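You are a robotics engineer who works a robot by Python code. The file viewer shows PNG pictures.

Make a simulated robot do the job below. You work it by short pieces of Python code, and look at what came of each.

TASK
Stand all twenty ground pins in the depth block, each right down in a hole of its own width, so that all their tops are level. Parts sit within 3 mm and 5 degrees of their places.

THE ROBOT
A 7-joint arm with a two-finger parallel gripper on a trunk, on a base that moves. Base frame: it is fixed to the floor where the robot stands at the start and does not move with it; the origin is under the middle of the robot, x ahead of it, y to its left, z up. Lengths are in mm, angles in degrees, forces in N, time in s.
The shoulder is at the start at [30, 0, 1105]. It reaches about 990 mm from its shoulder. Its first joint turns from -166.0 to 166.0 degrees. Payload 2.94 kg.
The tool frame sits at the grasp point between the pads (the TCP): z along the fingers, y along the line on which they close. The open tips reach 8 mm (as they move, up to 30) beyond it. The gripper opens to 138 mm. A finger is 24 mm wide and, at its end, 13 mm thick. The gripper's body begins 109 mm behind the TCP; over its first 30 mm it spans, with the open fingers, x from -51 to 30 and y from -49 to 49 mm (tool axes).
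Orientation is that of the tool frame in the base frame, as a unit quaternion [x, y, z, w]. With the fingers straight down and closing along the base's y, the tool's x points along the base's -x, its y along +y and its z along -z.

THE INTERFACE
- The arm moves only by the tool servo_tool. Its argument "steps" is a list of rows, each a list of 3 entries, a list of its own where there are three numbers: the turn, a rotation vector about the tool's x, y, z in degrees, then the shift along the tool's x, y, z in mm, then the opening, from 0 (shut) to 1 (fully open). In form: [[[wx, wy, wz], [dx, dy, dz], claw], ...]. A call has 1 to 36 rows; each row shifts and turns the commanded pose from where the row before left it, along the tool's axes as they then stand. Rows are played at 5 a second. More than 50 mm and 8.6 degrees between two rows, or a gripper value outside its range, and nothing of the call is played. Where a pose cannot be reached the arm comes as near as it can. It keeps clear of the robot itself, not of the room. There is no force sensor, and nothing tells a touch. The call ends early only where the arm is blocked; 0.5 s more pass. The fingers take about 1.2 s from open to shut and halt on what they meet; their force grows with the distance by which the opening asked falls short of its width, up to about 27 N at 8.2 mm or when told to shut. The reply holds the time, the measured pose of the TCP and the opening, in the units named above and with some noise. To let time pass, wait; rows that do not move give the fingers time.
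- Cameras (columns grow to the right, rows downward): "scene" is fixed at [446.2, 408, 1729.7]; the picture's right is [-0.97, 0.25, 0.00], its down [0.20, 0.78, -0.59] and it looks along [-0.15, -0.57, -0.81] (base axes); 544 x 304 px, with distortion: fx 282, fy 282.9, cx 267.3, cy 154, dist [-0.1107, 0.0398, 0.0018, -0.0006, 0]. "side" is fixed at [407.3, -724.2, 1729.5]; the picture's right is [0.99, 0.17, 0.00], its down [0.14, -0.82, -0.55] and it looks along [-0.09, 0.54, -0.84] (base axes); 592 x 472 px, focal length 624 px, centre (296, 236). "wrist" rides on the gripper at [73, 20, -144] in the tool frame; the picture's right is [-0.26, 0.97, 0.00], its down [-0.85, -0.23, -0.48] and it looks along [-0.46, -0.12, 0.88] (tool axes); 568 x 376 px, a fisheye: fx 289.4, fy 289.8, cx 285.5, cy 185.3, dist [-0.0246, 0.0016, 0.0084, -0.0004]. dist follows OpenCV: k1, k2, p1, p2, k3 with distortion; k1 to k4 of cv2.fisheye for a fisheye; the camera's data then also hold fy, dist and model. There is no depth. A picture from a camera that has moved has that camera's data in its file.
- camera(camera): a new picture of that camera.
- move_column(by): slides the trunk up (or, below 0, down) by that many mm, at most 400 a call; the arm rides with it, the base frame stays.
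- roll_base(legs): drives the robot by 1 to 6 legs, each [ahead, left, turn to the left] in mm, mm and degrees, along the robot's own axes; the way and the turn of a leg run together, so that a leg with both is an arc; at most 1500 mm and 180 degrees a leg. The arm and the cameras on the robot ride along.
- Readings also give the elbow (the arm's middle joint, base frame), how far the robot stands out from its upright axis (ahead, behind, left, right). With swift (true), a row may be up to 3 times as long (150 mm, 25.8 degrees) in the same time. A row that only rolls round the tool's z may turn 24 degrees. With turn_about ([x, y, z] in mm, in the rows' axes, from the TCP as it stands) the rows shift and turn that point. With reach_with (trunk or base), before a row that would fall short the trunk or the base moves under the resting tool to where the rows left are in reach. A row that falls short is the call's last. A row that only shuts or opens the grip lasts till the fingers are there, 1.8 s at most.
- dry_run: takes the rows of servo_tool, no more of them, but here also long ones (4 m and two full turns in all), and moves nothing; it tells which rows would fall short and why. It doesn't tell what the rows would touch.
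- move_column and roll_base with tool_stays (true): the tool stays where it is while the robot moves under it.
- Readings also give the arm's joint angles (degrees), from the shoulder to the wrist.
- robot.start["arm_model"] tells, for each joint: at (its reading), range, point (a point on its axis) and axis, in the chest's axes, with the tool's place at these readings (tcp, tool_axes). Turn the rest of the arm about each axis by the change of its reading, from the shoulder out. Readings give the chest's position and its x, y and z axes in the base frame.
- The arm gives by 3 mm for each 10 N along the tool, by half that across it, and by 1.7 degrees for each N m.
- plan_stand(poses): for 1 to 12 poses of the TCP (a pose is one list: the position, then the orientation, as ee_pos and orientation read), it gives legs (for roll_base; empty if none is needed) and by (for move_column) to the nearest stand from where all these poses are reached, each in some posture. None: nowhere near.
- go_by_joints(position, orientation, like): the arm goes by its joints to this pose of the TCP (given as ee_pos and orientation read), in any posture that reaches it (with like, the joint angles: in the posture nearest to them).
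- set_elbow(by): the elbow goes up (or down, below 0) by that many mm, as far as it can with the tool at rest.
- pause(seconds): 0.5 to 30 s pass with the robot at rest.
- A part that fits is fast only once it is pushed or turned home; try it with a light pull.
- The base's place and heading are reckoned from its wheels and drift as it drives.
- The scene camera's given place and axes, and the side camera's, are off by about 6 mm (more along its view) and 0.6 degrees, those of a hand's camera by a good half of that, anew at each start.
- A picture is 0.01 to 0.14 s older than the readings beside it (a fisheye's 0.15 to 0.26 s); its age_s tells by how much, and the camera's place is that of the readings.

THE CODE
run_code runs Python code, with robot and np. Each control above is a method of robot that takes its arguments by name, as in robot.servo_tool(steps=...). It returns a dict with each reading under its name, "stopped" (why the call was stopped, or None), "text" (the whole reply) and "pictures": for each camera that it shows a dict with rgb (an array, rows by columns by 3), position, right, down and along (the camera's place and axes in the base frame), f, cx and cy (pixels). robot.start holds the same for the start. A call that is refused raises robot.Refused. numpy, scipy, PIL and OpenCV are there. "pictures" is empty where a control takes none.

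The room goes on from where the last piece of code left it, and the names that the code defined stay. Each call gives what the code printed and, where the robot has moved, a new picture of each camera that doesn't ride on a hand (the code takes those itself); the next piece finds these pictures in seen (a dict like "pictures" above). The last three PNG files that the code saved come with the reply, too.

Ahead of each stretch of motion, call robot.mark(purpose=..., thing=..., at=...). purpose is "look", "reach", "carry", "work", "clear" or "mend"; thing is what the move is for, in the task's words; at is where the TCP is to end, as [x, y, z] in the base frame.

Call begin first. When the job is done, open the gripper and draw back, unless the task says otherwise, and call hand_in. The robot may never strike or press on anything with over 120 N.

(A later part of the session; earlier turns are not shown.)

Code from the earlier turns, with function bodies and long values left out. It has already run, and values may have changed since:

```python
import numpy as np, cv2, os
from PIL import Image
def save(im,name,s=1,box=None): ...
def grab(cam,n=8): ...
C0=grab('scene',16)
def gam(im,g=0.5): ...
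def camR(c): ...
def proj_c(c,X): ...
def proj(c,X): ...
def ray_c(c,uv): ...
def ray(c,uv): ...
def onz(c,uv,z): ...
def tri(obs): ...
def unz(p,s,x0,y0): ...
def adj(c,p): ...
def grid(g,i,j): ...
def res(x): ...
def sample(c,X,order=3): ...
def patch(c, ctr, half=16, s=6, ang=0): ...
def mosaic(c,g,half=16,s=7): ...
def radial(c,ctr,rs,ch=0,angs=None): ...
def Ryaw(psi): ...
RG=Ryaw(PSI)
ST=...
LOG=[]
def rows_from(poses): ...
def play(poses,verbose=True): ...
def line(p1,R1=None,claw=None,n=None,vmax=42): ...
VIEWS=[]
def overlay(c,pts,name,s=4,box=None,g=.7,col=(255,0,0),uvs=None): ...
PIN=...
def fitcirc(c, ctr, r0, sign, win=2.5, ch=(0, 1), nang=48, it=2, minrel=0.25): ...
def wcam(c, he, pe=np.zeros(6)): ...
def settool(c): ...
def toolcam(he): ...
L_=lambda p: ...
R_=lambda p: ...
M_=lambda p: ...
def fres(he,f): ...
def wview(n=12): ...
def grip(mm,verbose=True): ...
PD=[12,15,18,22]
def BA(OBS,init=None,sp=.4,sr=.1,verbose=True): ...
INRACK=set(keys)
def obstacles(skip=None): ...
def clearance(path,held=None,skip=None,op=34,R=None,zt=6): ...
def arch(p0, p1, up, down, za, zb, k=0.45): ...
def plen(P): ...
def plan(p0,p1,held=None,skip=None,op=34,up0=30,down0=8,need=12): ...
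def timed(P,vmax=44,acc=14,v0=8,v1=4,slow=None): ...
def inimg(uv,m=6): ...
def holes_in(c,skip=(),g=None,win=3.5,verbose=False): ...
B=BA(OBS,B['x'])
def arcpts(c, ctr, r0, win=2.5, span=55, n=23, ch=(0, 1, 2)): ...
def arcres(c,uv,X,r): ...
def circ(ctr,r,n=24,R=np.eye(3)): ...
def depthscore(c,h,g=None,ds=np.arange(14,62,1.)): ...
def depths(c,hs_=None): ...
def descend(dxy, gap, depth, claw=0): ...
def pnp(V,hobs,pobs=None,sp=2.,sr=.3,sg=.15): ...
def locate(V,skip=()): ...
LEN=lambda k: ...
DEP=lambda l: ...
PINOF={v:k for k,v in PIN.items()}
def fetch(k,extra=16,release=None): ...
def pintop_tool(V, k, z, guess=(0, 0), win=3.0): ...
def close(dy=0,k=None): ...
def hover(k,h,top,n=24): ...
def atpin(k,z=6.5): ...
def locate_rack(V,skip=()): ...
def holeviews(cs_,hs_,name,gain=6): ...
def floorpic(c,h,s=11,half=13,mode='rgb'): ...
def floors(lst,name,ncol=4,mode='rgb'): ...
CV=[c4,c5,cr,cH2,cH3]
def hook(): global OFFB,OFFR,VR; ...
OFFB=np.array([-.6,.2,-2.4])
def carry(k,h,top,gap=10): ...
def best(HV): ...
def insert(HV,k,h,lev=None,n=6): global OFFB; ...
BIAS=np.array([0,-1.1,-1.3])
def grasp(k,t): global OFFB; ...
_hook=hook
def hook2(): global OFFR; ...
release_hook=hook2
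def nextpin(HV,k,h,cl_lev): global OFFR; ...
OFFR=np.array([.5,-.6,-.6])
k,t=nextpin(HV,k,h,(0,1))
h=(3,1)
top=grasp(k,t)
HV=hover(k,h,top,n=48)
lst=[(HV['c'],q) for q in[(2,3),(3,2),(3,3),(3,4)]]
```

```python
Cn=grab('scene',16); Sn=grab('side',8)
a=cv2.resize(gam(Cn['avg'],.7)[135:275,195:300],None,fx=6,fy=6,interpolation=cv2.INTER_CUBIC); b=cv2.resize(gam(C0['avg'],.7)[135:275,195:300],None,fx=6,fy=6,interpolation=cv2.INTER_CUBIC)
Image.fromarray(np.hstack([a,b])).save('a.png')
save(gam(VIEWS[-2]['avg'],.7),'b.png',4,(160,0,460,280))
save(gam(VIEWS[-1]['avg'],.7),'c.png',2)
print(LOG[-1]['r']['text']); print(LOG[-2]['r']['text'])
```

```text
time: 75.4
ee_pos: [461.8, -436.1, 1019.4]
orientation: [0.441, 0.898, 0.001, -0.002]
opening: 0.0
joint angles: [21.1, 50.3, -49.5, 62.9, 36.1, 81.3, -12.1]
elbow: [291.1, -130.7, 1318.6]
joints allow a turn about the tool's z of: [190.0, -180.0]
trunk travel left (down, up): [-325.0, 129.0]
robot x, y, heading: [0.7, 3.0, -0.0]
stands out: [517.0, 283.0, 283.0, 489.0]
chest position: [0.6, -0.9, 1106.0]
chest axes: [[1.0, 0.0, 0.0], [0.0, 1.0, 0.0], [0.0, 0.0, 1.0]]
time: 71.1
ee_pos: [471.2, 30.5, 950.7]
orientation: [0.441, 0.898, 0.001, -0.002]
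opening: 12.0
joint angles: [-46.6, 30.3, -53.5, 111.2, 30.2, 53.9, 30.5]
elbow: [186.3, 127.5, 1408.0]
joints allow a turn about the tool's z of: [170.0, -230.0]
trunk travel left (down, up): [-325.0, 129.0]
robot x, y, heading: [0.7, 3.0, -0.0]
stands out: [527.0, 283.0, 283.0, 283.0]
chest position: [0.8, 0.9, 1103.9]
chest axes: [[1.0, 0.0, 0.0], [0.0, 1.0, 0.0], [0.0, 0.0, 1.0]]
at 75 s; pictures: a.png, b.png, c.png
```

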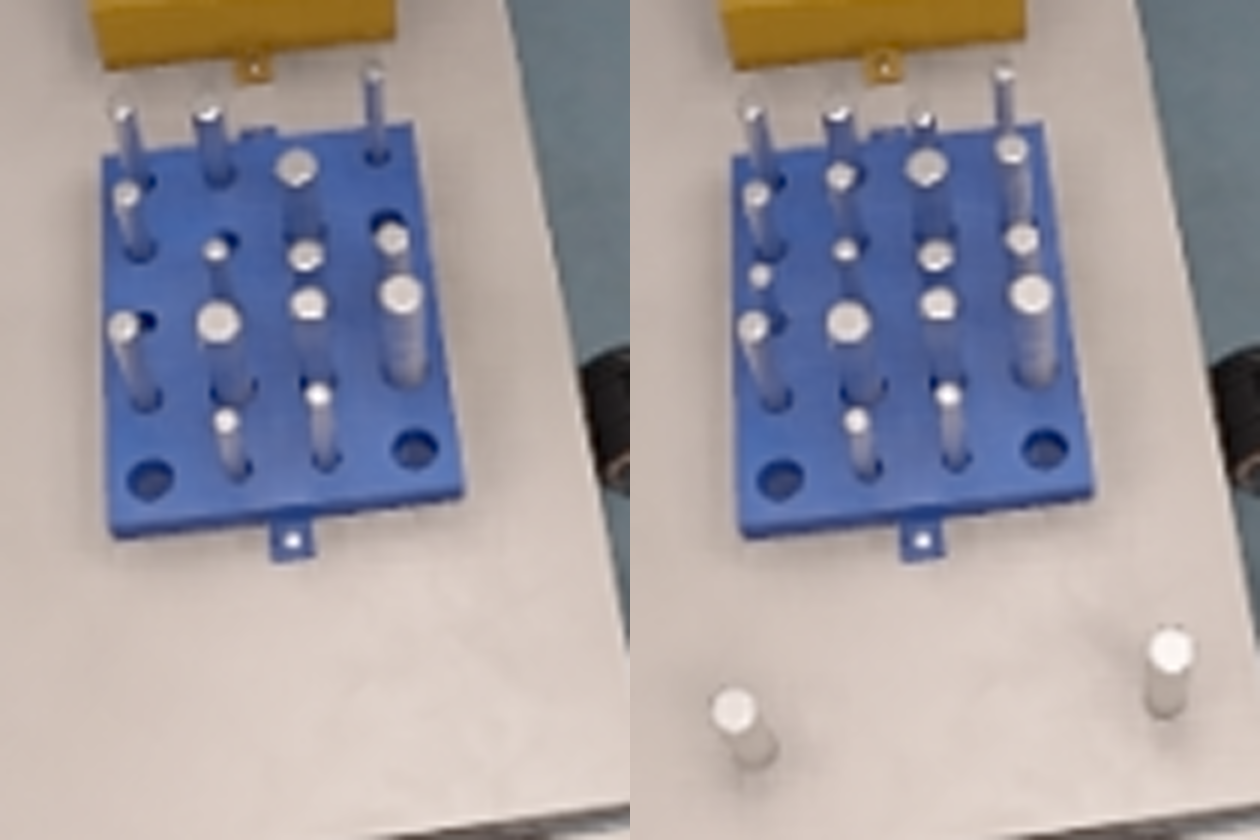

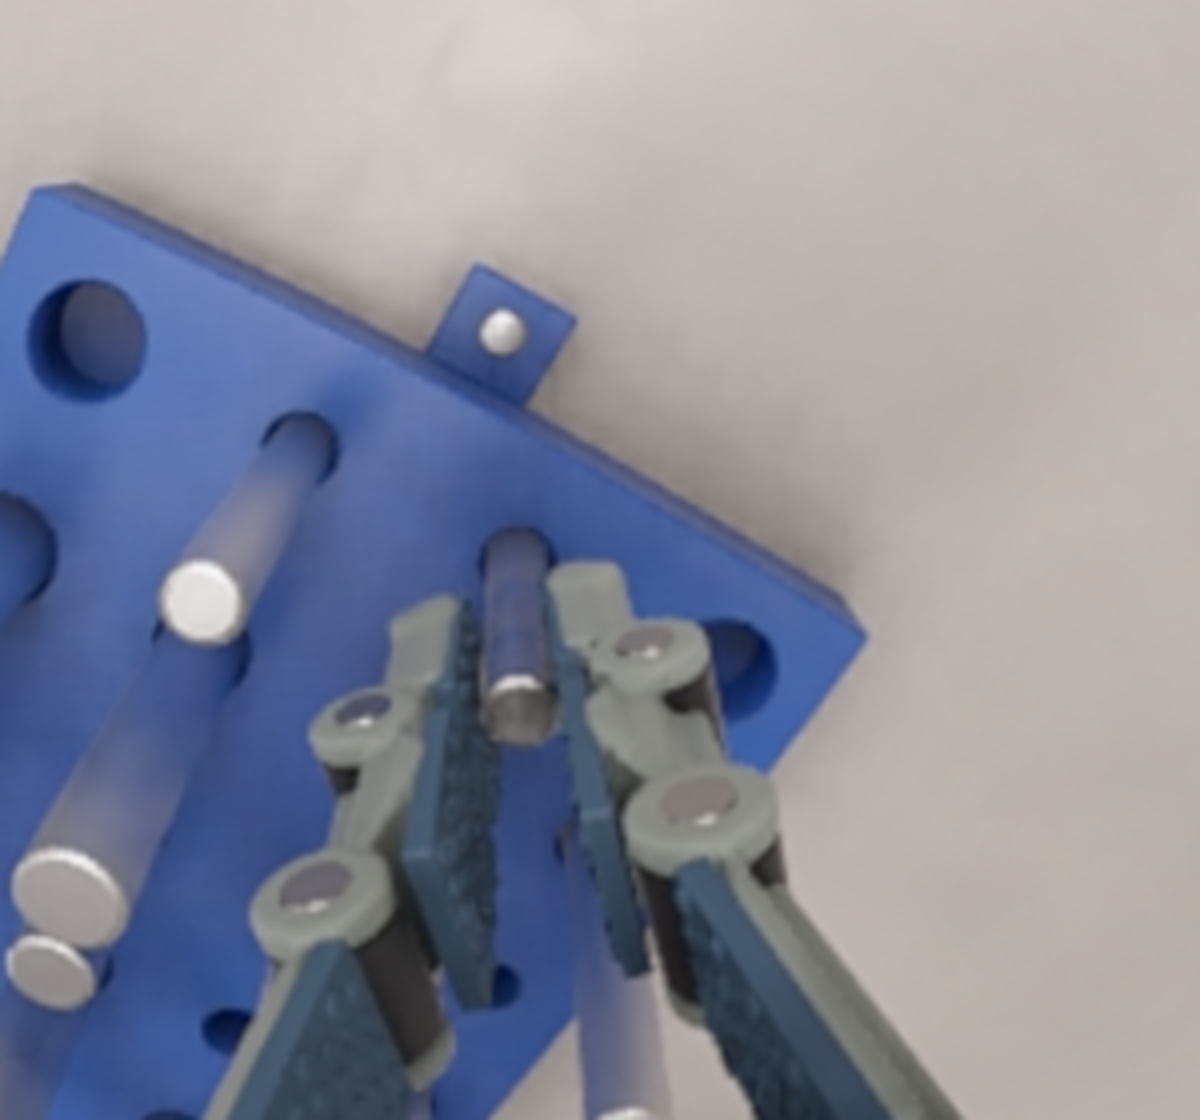

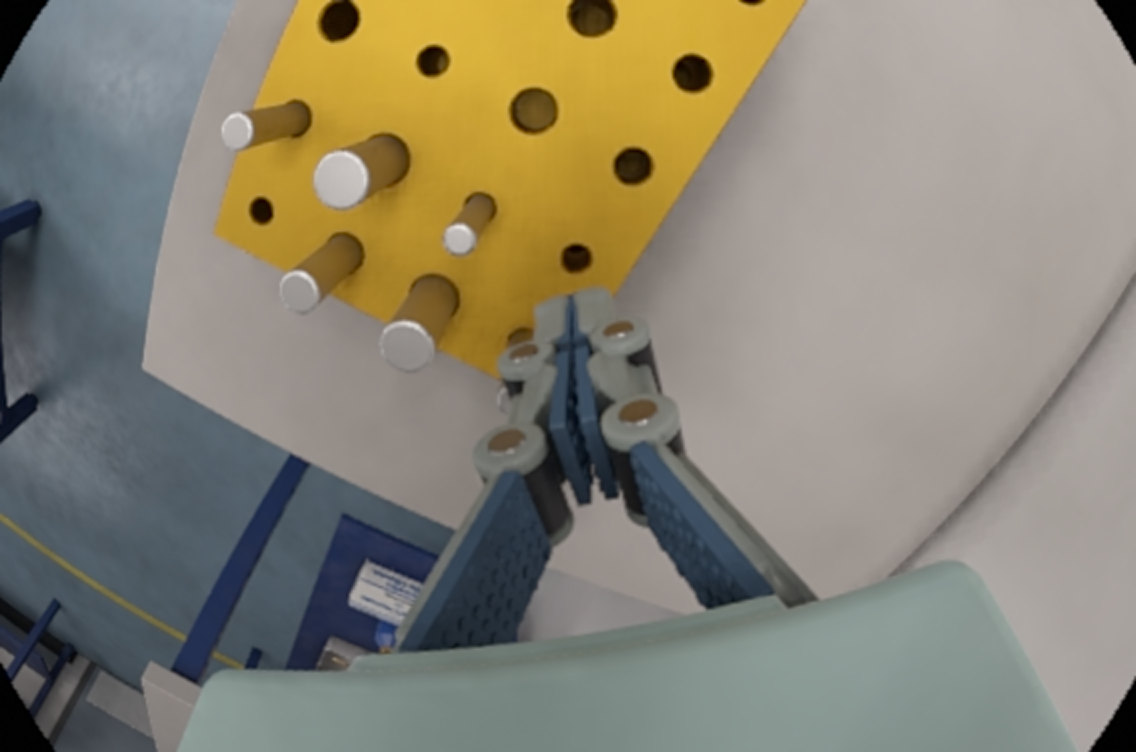

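```python
INRACK.add(k)
op=28; tgt=B['T'][k]+[0,0,4.5]+RG@[0,.4,0]-np.array([.9,-1.4,-1.2])
b=plan(ST['p'],tgt,op=op,up0=0,down0=30,need=12); print(b[0],b[2],b[3]); Q=timed(b[1],v0=8,v1=2,slow=lambda s,L:np.where(L-s<30,18,99))
poses=[(q,RG,min(1,(i+1)/5)*op/138) for i,q in enumerate(Q)]
robot.mark(purpose='mend',thing='ground pin',at=[float(a) for a in tgt])
r=play(poses+[poses[-1]]*2); t=atpin(k,z=5); c=locate_rack(VIEWS[-1],[k]); print(c['tR'].T@(B['T'][k]-c['tp']))
H=grid(B['GR'],*k); overlay(c,np.vstack([circ(H,7),circ(B['T'][k],6)]),'b.png',12,(255,115,325,200))
```

```text
538.2551602936983 13.743010747689027 (np.float64(0.0), 30, np.float64(40.0), 25)
t 79.3 n 19 pos [469.5  31.9 948.6] err [-1.166  0.216 -1.709] rot [-0.052  0.153 -0.111] open 28.1 stopped None
  implied-cmd [ 0.447 -0.634 -1.07 ] [-0.15   0.289 -0.03 ]
  pin in open hand [-1.1  0.5  5. ]
  rack n 5 rms 0.2 true-cmd [ 0.661 -1.675 -2.559] [-0.126  0.235 -0.006]
[ 0.068 -0.028  3.141]
at 79 s; pictures: scene, side, a.png, b.png
```

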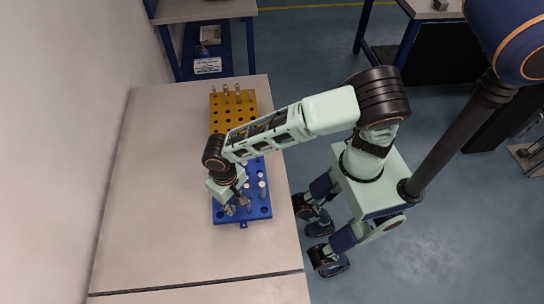

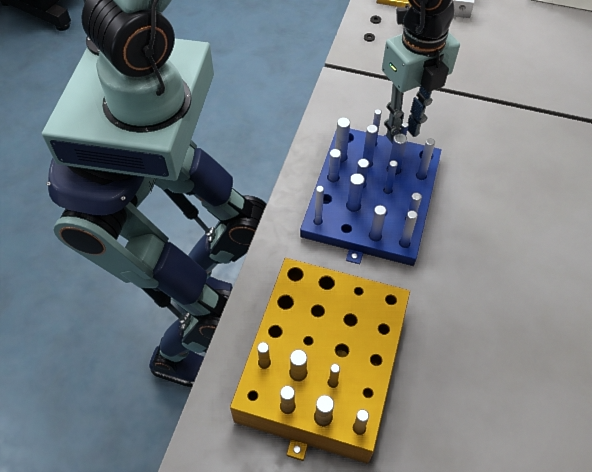

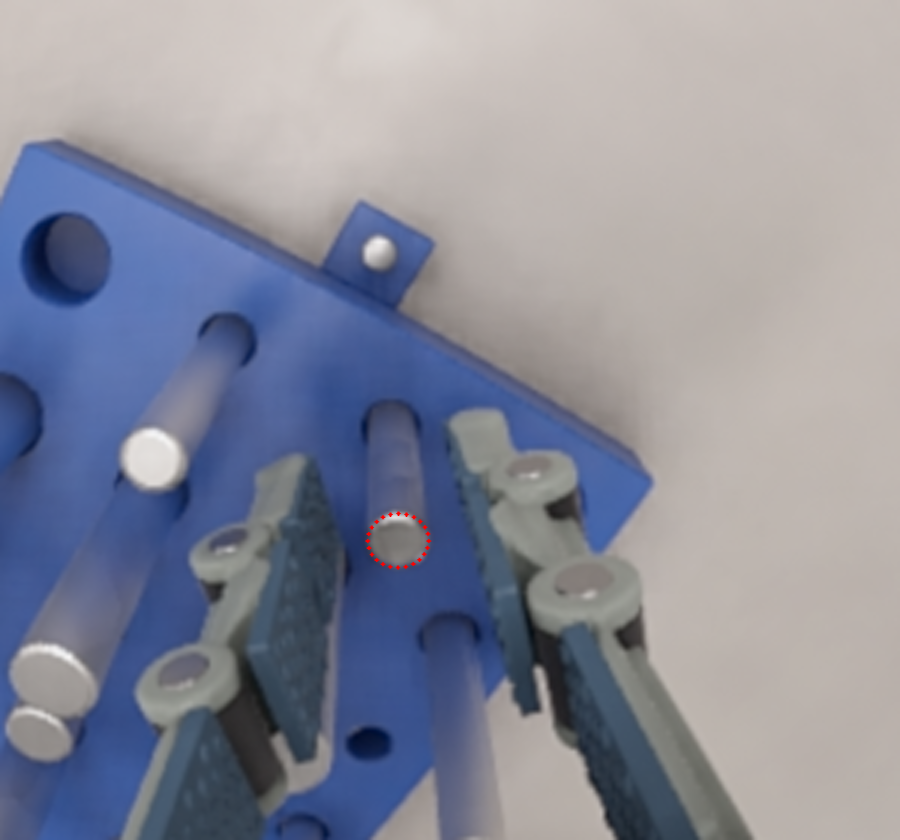

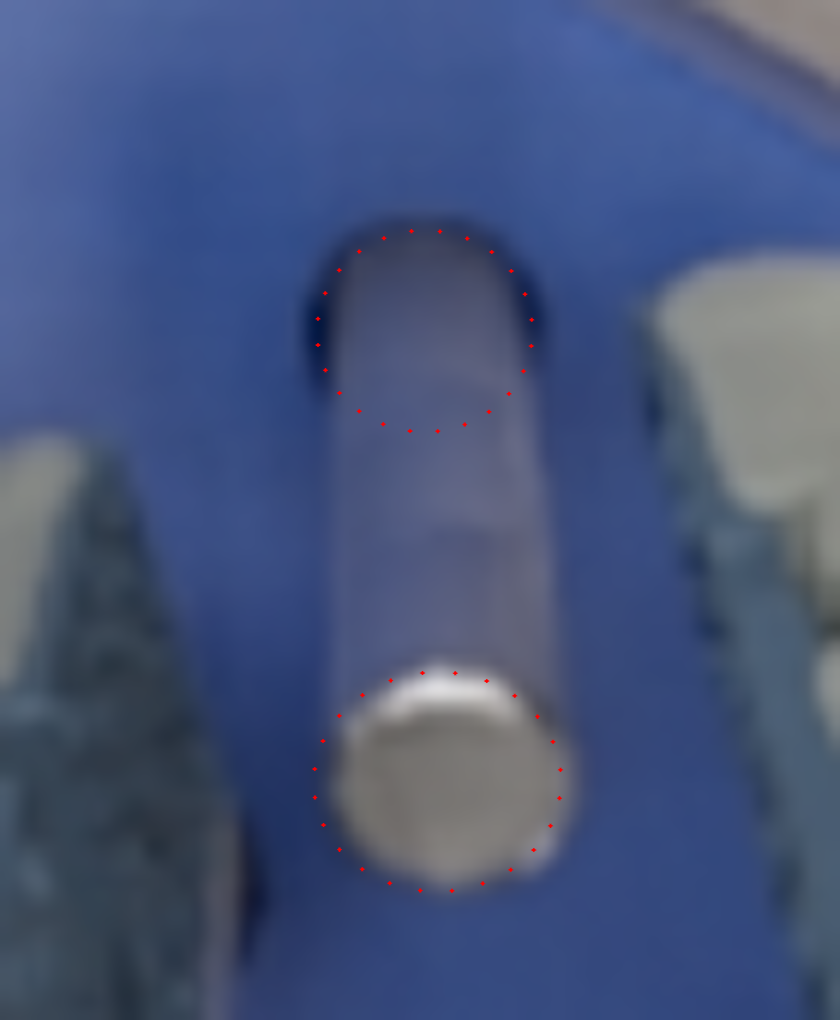

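```python
p=ST['p']+RG@[0,.7,0]; r=play([(p,RG,24/138),(p,RG,0)])
Va=wview(8); ca=locate_rack(Va,[k]); z=(ca['tR'].T@(B['T'][k]-ca['tp'])); top,tc=pintop_tool(Va,k,z[2],(z[0],-.5),win=1); print(z,top)
p=ST['p'].copy(); r=play([(p+[0,0,dz],RG,0) for dz in(1.5,4,8,13,18,22,24)])
Vb=wview(8); t2,tc=pintop_tool(Vb,k,z[2],top[:2],win=1); print(t2)
Image.fromarray(np.hstack([cv2.resize(gam(V['avg'],.7)[100:220,240:340],None,fx=6,fy=6,interpolation=cv2.INTER_CUBIC) for V in(Va,Vb)])).save('a.png')
```

```text
t 80.9 n 2 pos [470.6  32.5 948.4] err [-0.619  0.387 -1.909] rot [-0.052  0.153 -0.111] open 12.0 stopped None
  implied-cmd [-0.536  0.578 -1.222] [ 0.001  0.224 -0.105]
  rack n 4 rms 0.18 true-cmd [ 0.491 -0.87  -2.94 ] [-0.007  0.212 -0.055]
[-0.676 -1.093  2.762] [-0.676 -0.6    2.762]
t 82.8 n 7 pos [470.1  30.9 974. ] err [-1.119 -1.213 -0.309] rot [-0.052  0.153 -0.111] open 12.0 stopped None
  implied-cmd [0.327 0.142 0.754] [-0.135  0.205 -0.093]
[-0.676 -0.7    2.762]
at 83 s; pictures: scene, side, a.png
```

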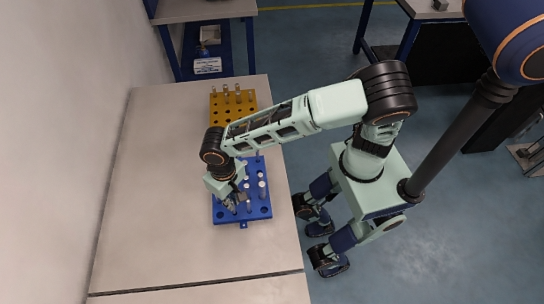

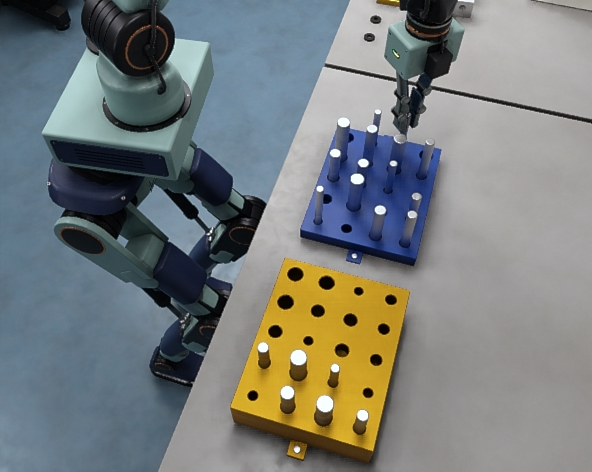

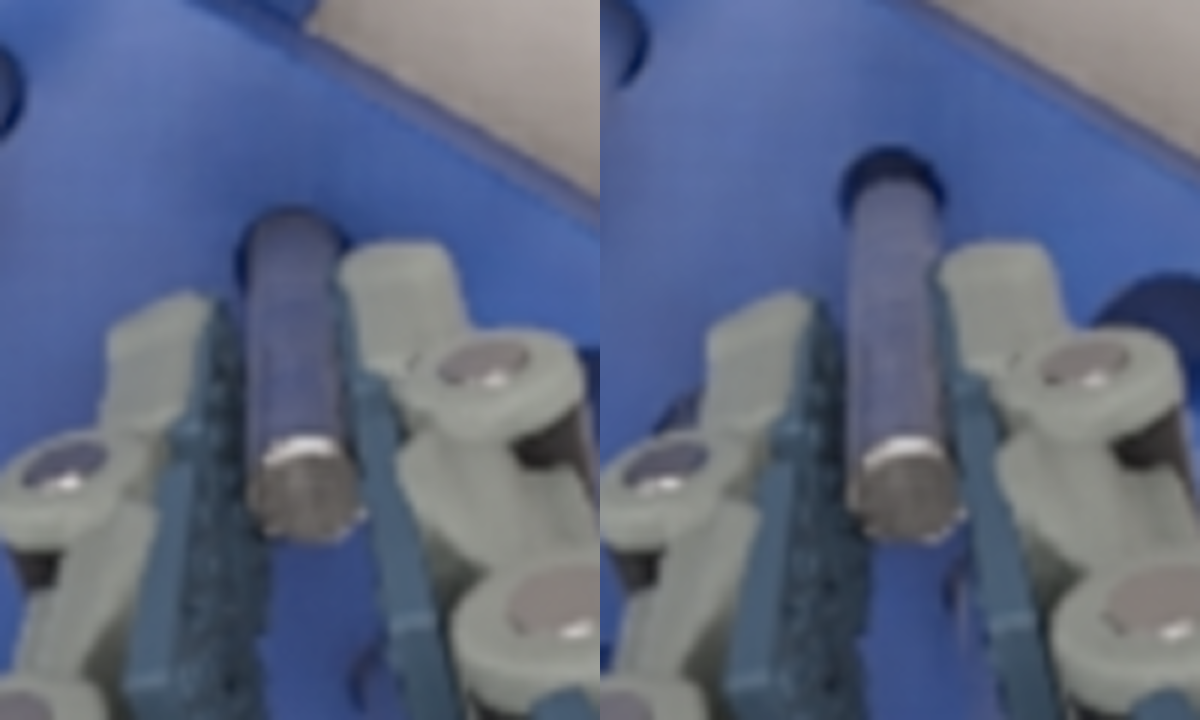

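```python
def carry(k,h,top,gap=10,out=False):
    tb=np.array([top[0]+.2,-.45,top[2]+LEN(k)])
    tgt=grid(B['G'],*h)+[0,0,gap]-RG@tb-OFFB
    b=plan(ST['p'],tgt,held=k,op=PD[PIN[k][0]],up0=10 if out else 40,down0=8,need=13)
    Q=timed(b[1],v0=6 if out else 1.5,v1=1.2,slow=lambda s,L:np.minimum(np.where((s<18)&(not out),2+.45*s,99),1.2+1.3*(L-s)))
    poses=[(q,RG,0) for q in Q]
    d=robot.dry_run(steps=rows_from(poses))['text']
    if 'every row is in reach' not in d: print(d); raise Exception('reach')
    robot.mark(purpose='carry',thing='ground pin',at=[float(a) for a in grid(B['G'],*h)+[0,0,57]])
    print('carry',k,h,'len',round(b[0]),'clear',round(b[2],1),b[3],Q[:6,2]-ST['p'][2]); r=play(poses+[poses[-1]]*2)
    assert abs(r['opening']-PD[PIN[k][0]])<1.2,'pin lost'
    INRACK.discard(k); return r
OFFB=np.array([.8,-.9,-.6])
r=carry(k,h,top,out=True); HV=hover(k,h,top,n=32); CV.append(HV['c'])
lst=[(HV['c'],q) for q in[(2,3),(3,2),(3,3),(1,2)]]
floors(lst,'b.png')
```

```text
carry (2, 4) (3, 1) len 563 clear 13.4 (np.float64(50.0), 45, np.float64(8.0), 25) [12.016 36.635 67.133 85.737 92.245 90.865]
t 86.8 n 20 pos [ 459.2 -434.8 1015.5] err [-0.67   0.313 -1.973] rot [-0.052  0.153 -0.111] open 12.0 stopped None
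  implied-cmd [ 0.521 -0.573 -0.44 ] [-0.09   0.152 -0.002]
  located n 5 rms 0.06 true-cmd [ 0.138 -2.294 -1.19 ] [-0.067  0.04  -0.122]
  top [-0.876 -0.6    2.762] bottom(tool) [-1.457 -0.547 84.963] n 23 sd 0.12 
  bottom-hole [-0.2   -2.329 10.211] hole fit [ 0.044 -0.054  0.   ]
  with side [-0.478 -2.124 11.12 ] sd 0.16 23
at 87 s; pictures: scene, side, a.png, b.png
```

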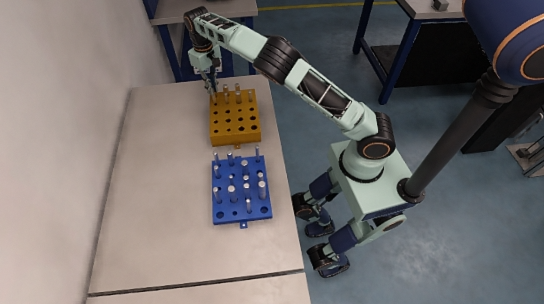

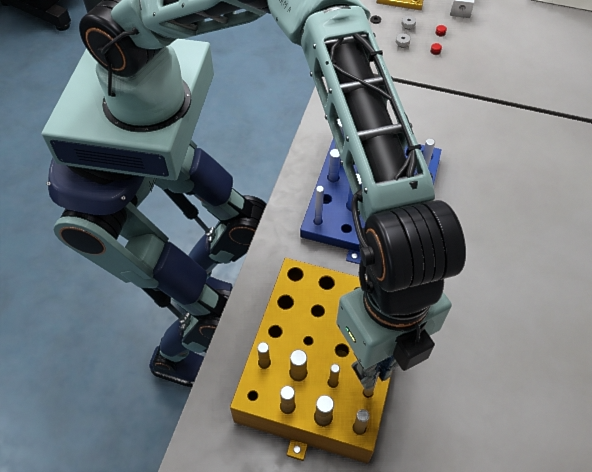

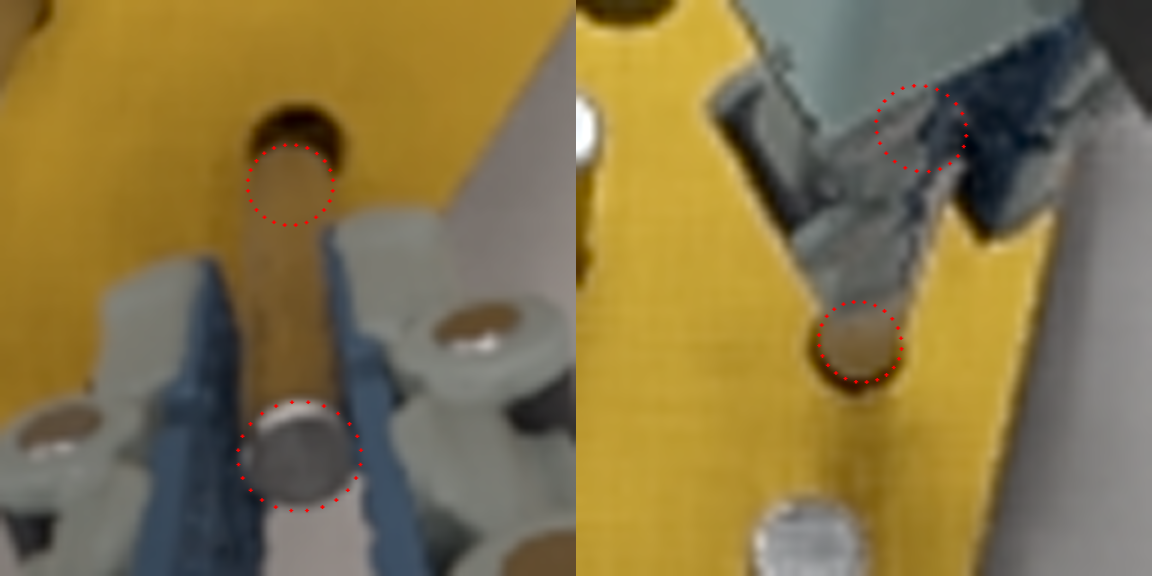

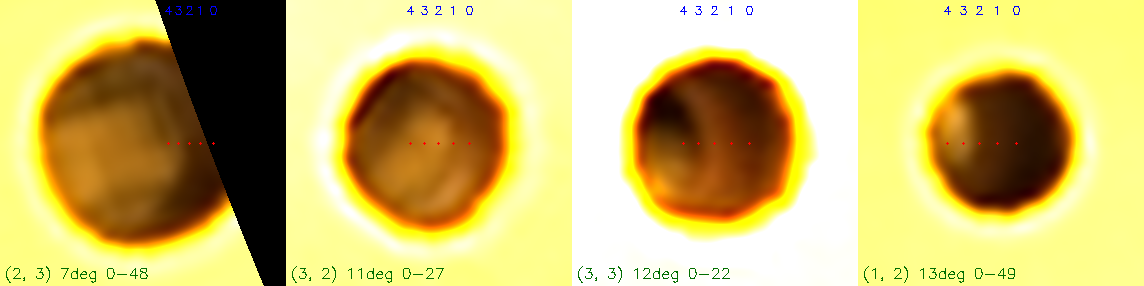

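```python
k,t=nextpin(HV,k,h,(2,4))
```

```text
shift [0.434 2.022]
t 88.4 n 7 pos [ 459.4 -433.   976.8] err [-0.904  0.091  0.438] rot [-0.053  0.153 -0.161] open 12.0 stopped None
  implied-cmd [ 0.194 -1.252  1.069] [-0.153  0.11  -0.001]
  located n 4 rms 0.11 true-cmd [-0.665 -2.11   3.365] [-0.02   0.066 -0.127]
  top in hand [-0.476 -0.6    2.762] was [-0.876 -0.6    2.762] top over hole [-1.155  0.719 55.854]
  implied-cmd [-1.243 -0.976 -0.295] [-0.091  0.089 -0.157]
  located n 5 rms 0.09 true-cmd [-1.045 -2.375 -1.613] [-0.126 -0.043 -0.177]
  released (3, 1) top [-0.559 -0.263 51.868]
fetch (1, 3) len 534 clear 16.9 (np.float64(40.0), 30, np.float64(40.0), 25)
t 92.8 n 17 pos [417.9  -9.9 974.8] err [0.271 0.124 0.341] rot [-0.053  0.153 -0.161] open 33.7 stopped None
  implied-cmd [ 0.879 -0.237 -0.265] [-0.108  0.075 -0.065]
  pin in open hand [-1.5 -1.2  8. ]
at 93 s; pictures: scene, side, a.png
```

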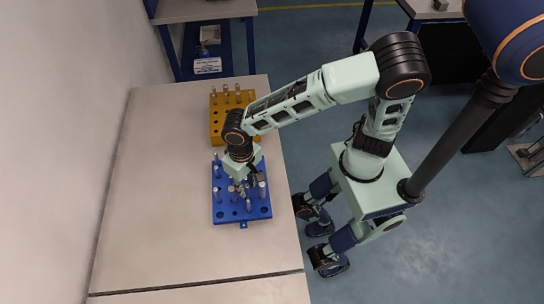

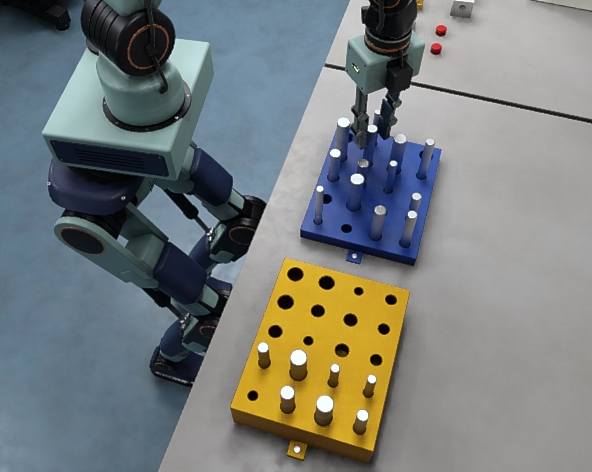

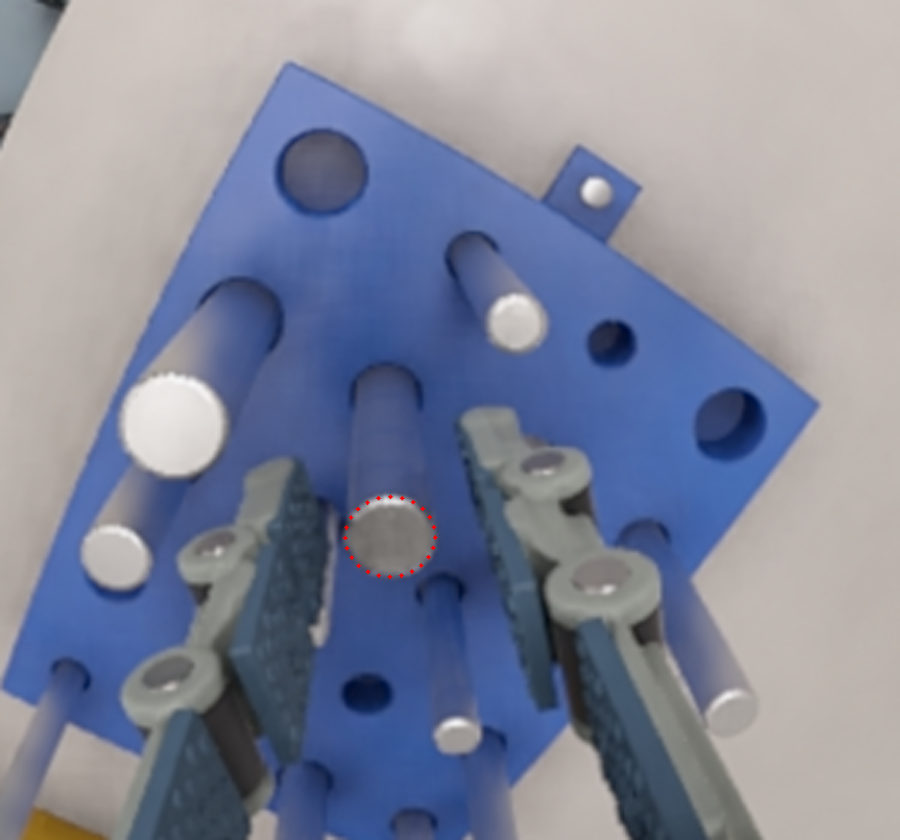

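```python
h=(0,2); top=grasp(k,t)
r=carry(k,h,top); HV=hover(k,h,top,n=32); CV.append(HV['c'])
lst=[(HV['c'],q) for q in[(0,3),(0,4),(1,4),(1,3)]]
floors(lst,'b.png')
```

```text
by readings [ 0.368 -0.602  4.399] by picture [-1.5 -1.2  8. ]
t 93.6 n 1 pos [417.9  -9.9 975. ] err [0.271 0.124 0.541] rot [-0.053  0.153 -0.161] open 18.1 stopped None
  implied-cmd [ 0.921 -0.278 -0.066] [-0.086  0.024 -0.053]
  rack n 7 rms 0.14 true-cmd [ 1.401 -0.782 -1.227] [-0.03  -0.01  -0.079]
  model top in hand [ 0.25  -1.354  4.737]
  top [-0.35   0.3    4.737]
carry (1, 3) (0, 2) len 474 clear 13.4 (np.float64(50.0), 60, np.float64(8.0), 25) [ 2.322  6.146 12.114 21.971 43.482 75.323]
t 97.7 n 20 pos [ 323.2 -369.9 1042. ] err [ 0.267 -0.865 -2.16 ] rot [-0.053  0.153 -0.161] open 0.1 stopped None
Traceback (most recent call last):
  File "code47", line 3, in <module>
    r=carry(k,h,top); HV=hover(k,h,top,n=32); CV.append(HV['c'])
  File "code45", line 12, in carry
    assert abs(r['opening']-PD[PIN[k][0]])<1.2,'pin lost'
           ^^^^^^^^^^^^^^^^^^^^^^^^^^^^^^^^^^^
AssertionError: pin lost
at 98 s; pictures: scene, side
```

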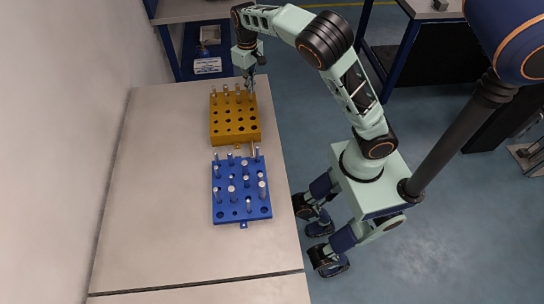

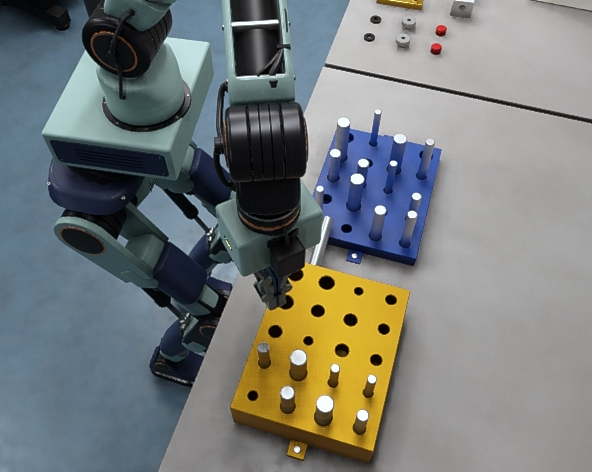

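```python
Cn=grab('scene',16); Sn=grab('side',12); Vn=wview(12)
save(gam(Cn['avg'],.7),'a.png',10,(205,115,295,230))
save(gam(Sn['avg'],.7),'b.png',7,(280,150,430,300))
save(gam(Vn['avg'],.7),'c.png',2)
print(LOG[-1]['r']['text'])
```

```text
implied-cmd [ 0.629 -0.327 -0.004] [-0.066  0.049 -0.073]
time: 97.7
ee_pos: [323.2, -369.9, 1042.0]
orientation: [0.441, 0.897, -0.001, -0.001]
opening: 0.1
joint angles: [5.2, 29.5, -62.3, 98.4, 27.6, 69.3, -22.2]
elbow: [214.7, -48.7, 1408.9]
joints allow a turn about the tool's z of: [220.0, -170.0]
trunk travel left (down, up): [-325.0, 129.0]
robot x, y, heading: [0.7, 3.0, -0.0]
stands out: [379.0, 283.0, 283.0, 422.0]
chest position: [-0.5, 0.2, 1105.4]
chest axes: [[1.0, 0.0, 0.0], [0.0, 1.0, -0.0001], [0.0, 0.0001, 1.0]]
at 98 s; pictures: a.png, b.png, c.png
```

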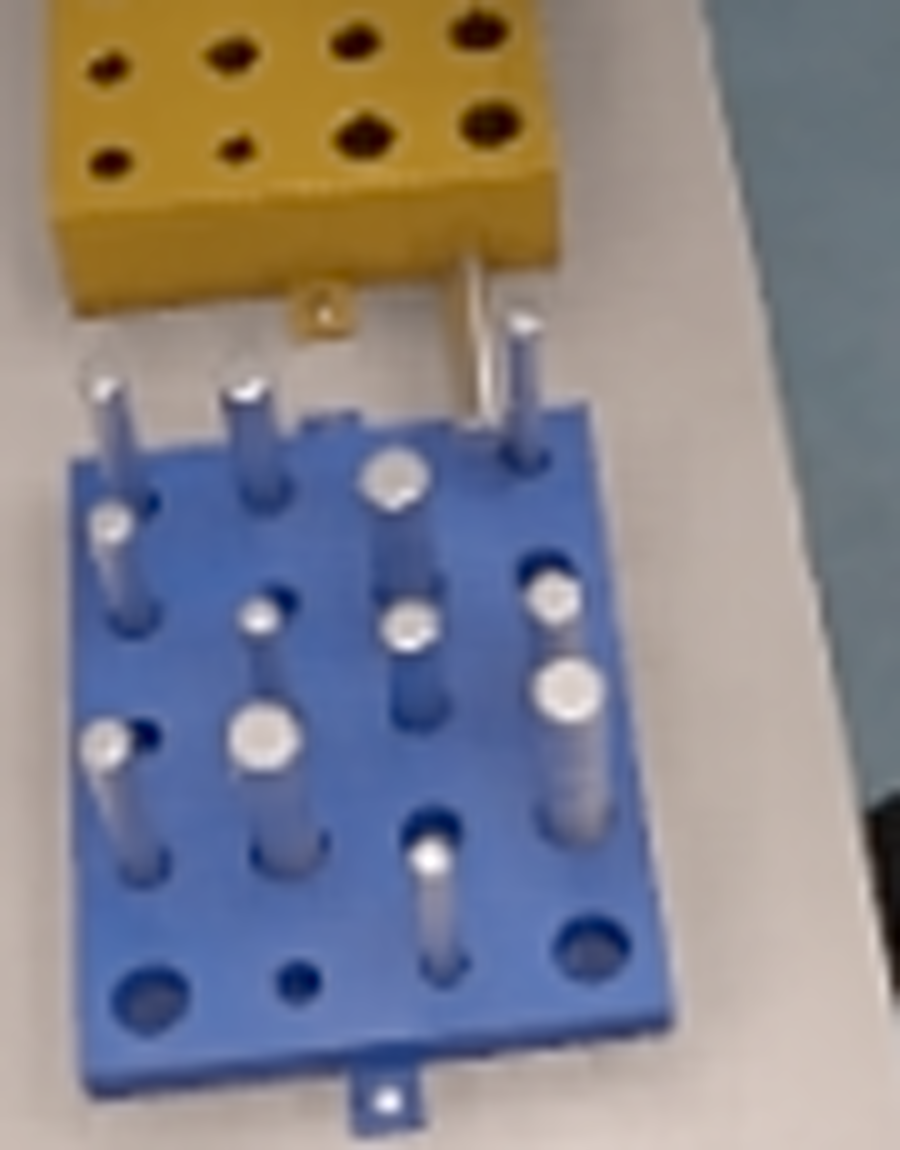

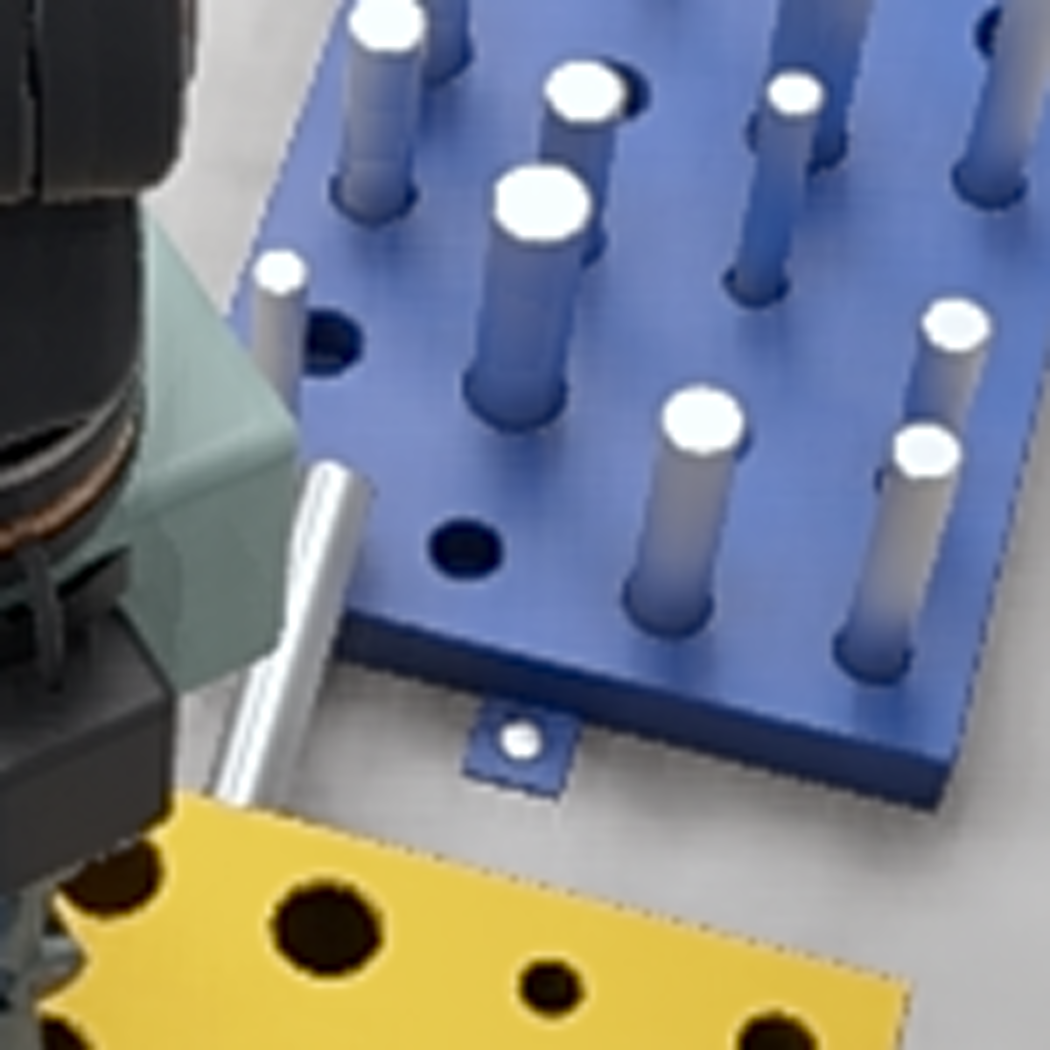

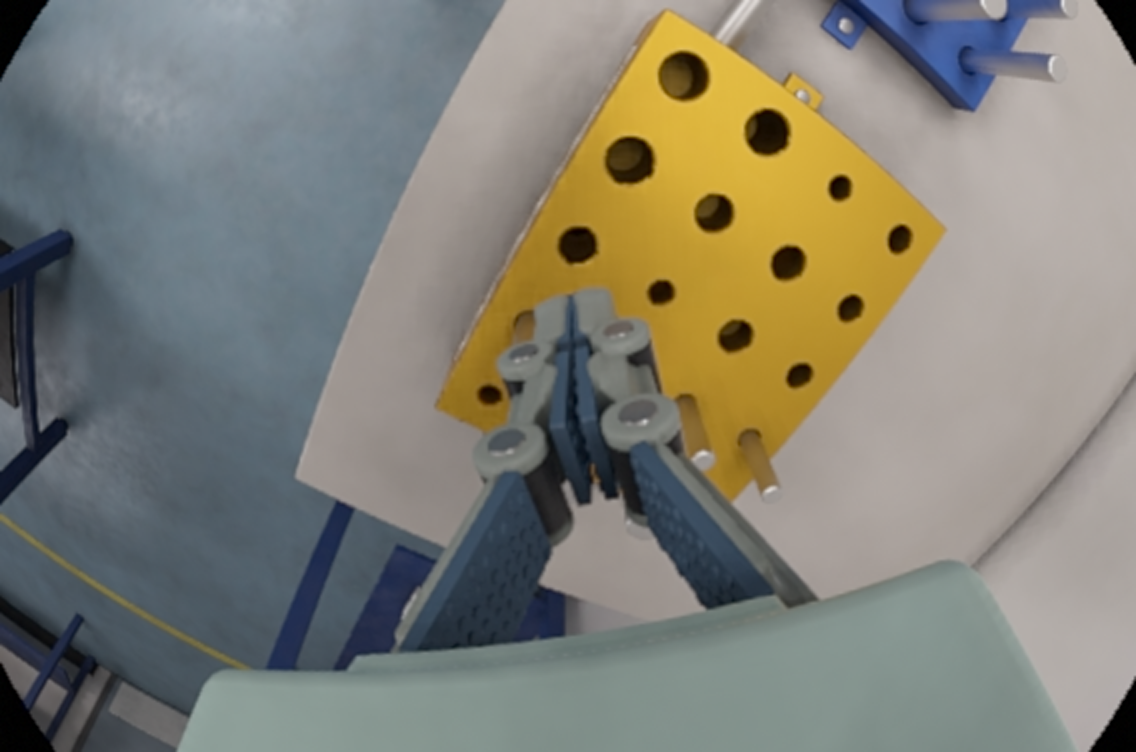

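```python
cn=locate(Vn); CV.append(cn)
floors([(cn,q) for q in[(0,3),(0,4),(1,4),(1,3)]],'a.png')
save(gam(VIEWS[-2]['avg'],.7),'b.png',5,(200,60,400,260))
cs=adj(Sn,B['side']); cc=adj(Cn,B['scene'])
U,e=tri([(cs,unz((345,478),7,280,150)),(cc,unz((480,422),10,205,115))]); print(U,e)
Lo=onz(cc,unz((462,258),10,205,115),868)[0]; print(Lo,np.linalg.norm(U-Lo),B['T'][(0,0)])
b=plan(LOG[-2]['cmd'],LOG[-1]['cmd'],held=(1,3),op=18,up0=40,down0=8,need=13); Q=timed(b[1],v0=1.5,v1=1.2,slow=lambda s,L:np.minimum(np.where((s<18),2+.45*s,99),1.2+1.3*(L-s)))
print(np.c_[Q,Q[:,2]-112])
print({q:B['T'][q].round(0) for q in INRACK})
```

```text
located n 11 rms 0.14 true-cmd [ 0.95  -1.151 -0.666] [-0.176  0.105 -0.152]
[ 369.233 -154.652  903.912] [array([-0.8, -0.2]), array([-0.3,  0.1])]
[ 353.954 -256.571  868.   ] 109.13541595528635 [ 352.015 -147.888  968.474]
[[ 417.629  -10.024  976.781  864.781]
 [ 417.629  -10.024  980.605  868.605]
 [ 417.629  -10.024  986.573  874.573]
 [ 417.629  -10.024  996.43   884.43 ]
 [ 417.629  -10.024 1017.941  905.941]
 [ 416.205  -15.423 1049.782  937.782]
 [ 409.957  -39.112 1072.22   960.22 ]
 [ 399.358  -79.295 1081.931  969.931]
 [ 388.213 -121.547 1082.192  970.192]
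 [ 377.065 -163.812 1081.332  969.332]
 [ 365.916 -206.077 1080.473  968.473]
 [ 354.768 -248.342 1079.614  967.614]
 [ 343.62  -290.607 1078.754  966.754]
 [ 333.174 -330.21  1077.949  965.949]
 [ 325.682 -358.615 1071.572  959.572]
 [ 322.994 -368.803 1055.765  943.765]
 [ 322.933 -369.035 1046.806  934.806]
 [ 322.933 -369.035 1044.16   932.16 ]]
{(3, 1): array([ 501., -119.,  945.]), (0, 2): array([364., -53., 945.]), (2, 2): array([459., -65., 953.]), (1, 3): array([418., -11., 968.]), (3, 0): array([ 495., -166.,  960.]), (3, 3): array([513., -23., 968.]), (1, 2): array([412., -59., 937.]), (0, 0): array([ 352., -148.,  968.]), (1, 1): array([ 406., -106.,  953.]), (0, 3): array([370.,  -5., 969.]), (2, 0): array([ 447., -160.,  953.]), (1, 4): array([424.,  36., 961.]), (2, 3): array([465., -18., 961.])}
at 98 s; pictures: a.png, b.png
```

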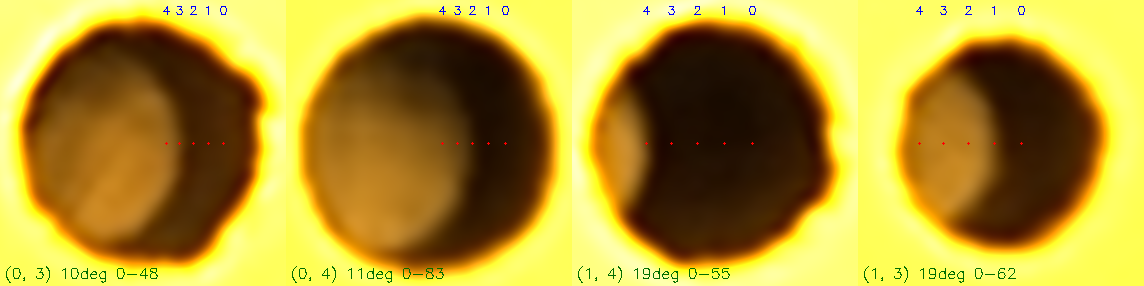

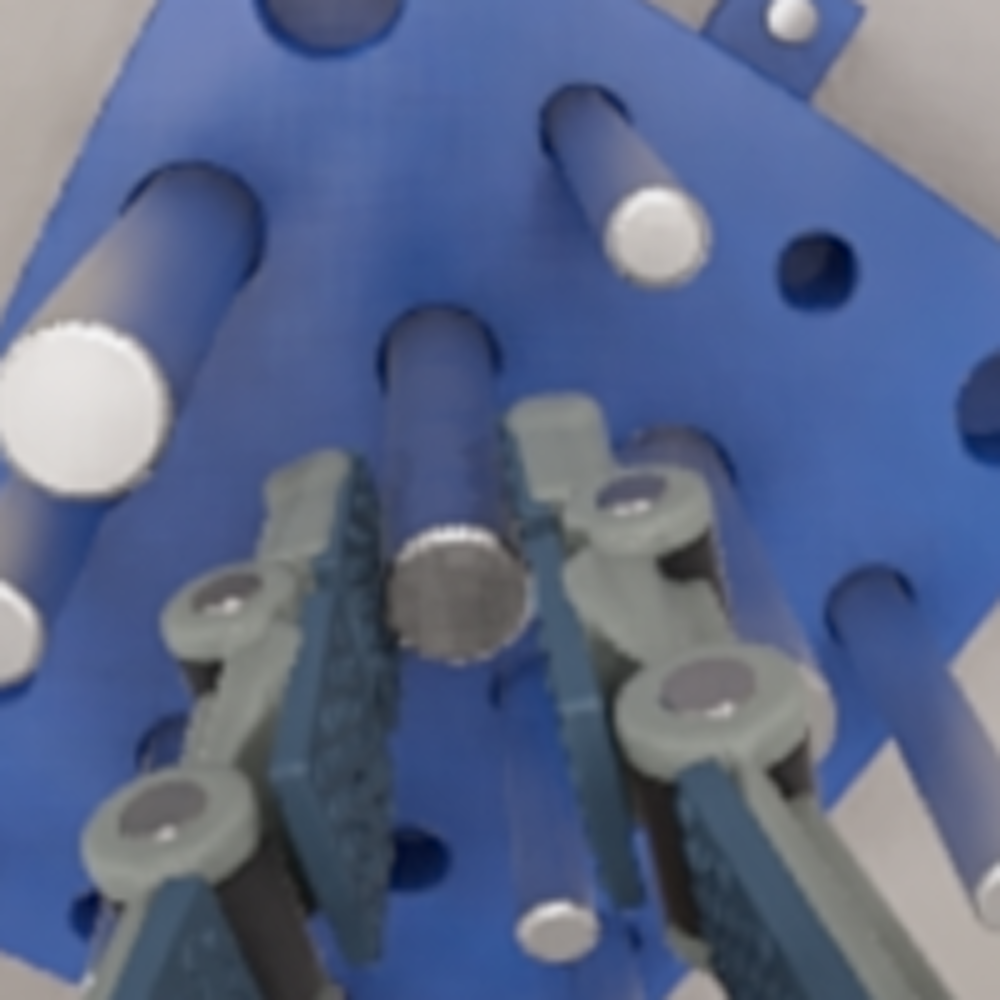

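```python
FALLEN=(1,3); INRACK.discard(FALLEN)
ZG=4.0
def fetch(k,extra=16,release=None,up0=30):
    op=PD[PIN[k][0]]+extra; tgt=B['T'][k]+[0,0,ZG]+RG@[0,.4,0]-OFFR
    op0=ST['claw']*138 if release is None else release
    if abs(op-op0)<4.5: op=op0 if op0>op-3.1 else op
    b=plan(ST['p'],tgt,op=max(op,op0),up0=up0,down0=30,need=12); Q=timed(b[1],v0=8,v1=2,slow=lambda s,L:np.where(L-s<30,20,99))
    z0=ST['p'].copy(); poses=[]
    for q in Q:
        a=float(np.linalg.norm((q-z0)[:2])>40); poses.append((q,RG,(op0+(op-op0)*a)/138))
    d=robot.dry_run(steps=rows_from(poses))['text']
    if 'every row is in reach' not in d: print(d); raise Exception('reach')
    if release is not None:
        robot.mark(purpose='clear',thing='ground pin',at=[float(a) for a in ST['p']]); grip(release,False)
        if release_hook: release_hook()
    robot.mark(purpose='reach',thing='ground pin',at=[float(a) for a in tgt])
    print('fetch',k,'len',round(b[0]),'clear',round(b[2],1),b[3]); return play(poses)
def carry(k,h,top,gap=10,out=False):
    tb=np.array([top[0]+.2,-.45,top[2]+LEN(k)])
    tgt=grid(B['G'],*h)+[0,0,gap]-RG@tb-OFFB
    b=plan(ST['p'],tgt,held=k,op=PD[PIN[k][0]],up0=10 if out else 40,down0=12,need=21)
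    if b is None: print('tight'); b=plan2(ST['p'],tgt,k,out)
    Q=timed(b[1],vmax=40,v0=6 if out else 1.5,v1=1.2,slow=lambda s,L:np.minimum(np.where((s<18)&(not out),2+.45*s,99),1.2+1.3*(L-s)))
    poses=[(q,RG,0) for q in Q]
    d=robot.dry_run(steps=rows_from(poses))['text']
    if 'every row is in reach' not in d: print(d); raise Exception('reach')
    robot.mark(purpose='carry',thing='ground pin',at=[float(a) for a in grid(B['G'],*h)+[0,0,57]])
    print('carry',k,h,'len',round(b[0]),'clear',round(b[2],1),b[3]); r=play(poses+[poses[-1]]*2)
    assert abs(r['opening']-PD[PIN[k][0]])<1.2,'pin lost'
    INRACK.discard(k); return r
def clearance(path,held=None,skip=None,op=34,R=None,zt=6):
    R=RG if R is None else R; path=np.array(path); m=1e9; ex,ey=R[:2,0],R[:2,1]; bonus=0 if held is None else 11
    for t,r in obstacles(skip if held is None else held):
        d=t[:2]-path[:,:2]
        if held is not None:
            h=np.maximum(np.hypot(*d.T)-r-PD[PIN[held][0]]/2,0); v=np.maximum(path[:,2]-zt-LEN(held)-t[2],0); m=min(m,np.hypot(h,v).min())
        a=np.abs(d@ex); b=np.abs(d@ey)
        for hx,y0,y1,zz in((12,op/2,op/2+13,30),(13.5,op/2,op/2+23,17),(13.5,op/2,op/2+26,-35),(13.5,0,50,-80)):
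            h=np.maximum(np.hypot(np.maximum(a-hx,0),np.maximum(np.maximum(b-y1,y0-b),0))-r,0); v=np.maximum(path[:,2]-zz-t[2],0); m=min(m,np.hypot(h,v).min()+bonus)
    if held is not None:
        g=B['G']; a=np.radians(g[3]); d=path[:,:2]-g[:2]; u=np.abs(d@[np.cos(a),np.sin(a)]); w=np.abs(d@[-np.sin(a),np.cos(a)])
        h=np.maximum(np.hypot(np.maximum(u-95,0),np.maximum(w-118,0))-11,0); v=np.maximum(path[:,2]-zt-LEN(held)-g[2],0)
        far=np.hypot(*(path[:,:2]-path[-1,:2]).T)>6
        if far.any(): m=min(m,np.hypot(h,v)[far].min())
    return m
OFFR=np.array([1.,-1.,-.9])
k=PINOF[(0,2)]; fetch(k,up0=0); t=atpin(k,z=7)
```

```text
fetch (2, 2) len 407 clear 12.6 (np.float64(0.0), 30, np.float64(40.0), 25)
t 100.7 n 13 pos [457.2 -65.6 956.5] err [-1.529 -1.856 -1.013] rot [-0.052  0.153 -0.367] open 27.9 stopped None
  implied-cmd [-0.471 -1.128 -1.645] [-0.096  0.096 -0.145]
  pin in open hand [0.5 0.4 7. ]
at 101 s; pictures: scene, side, a.png
```

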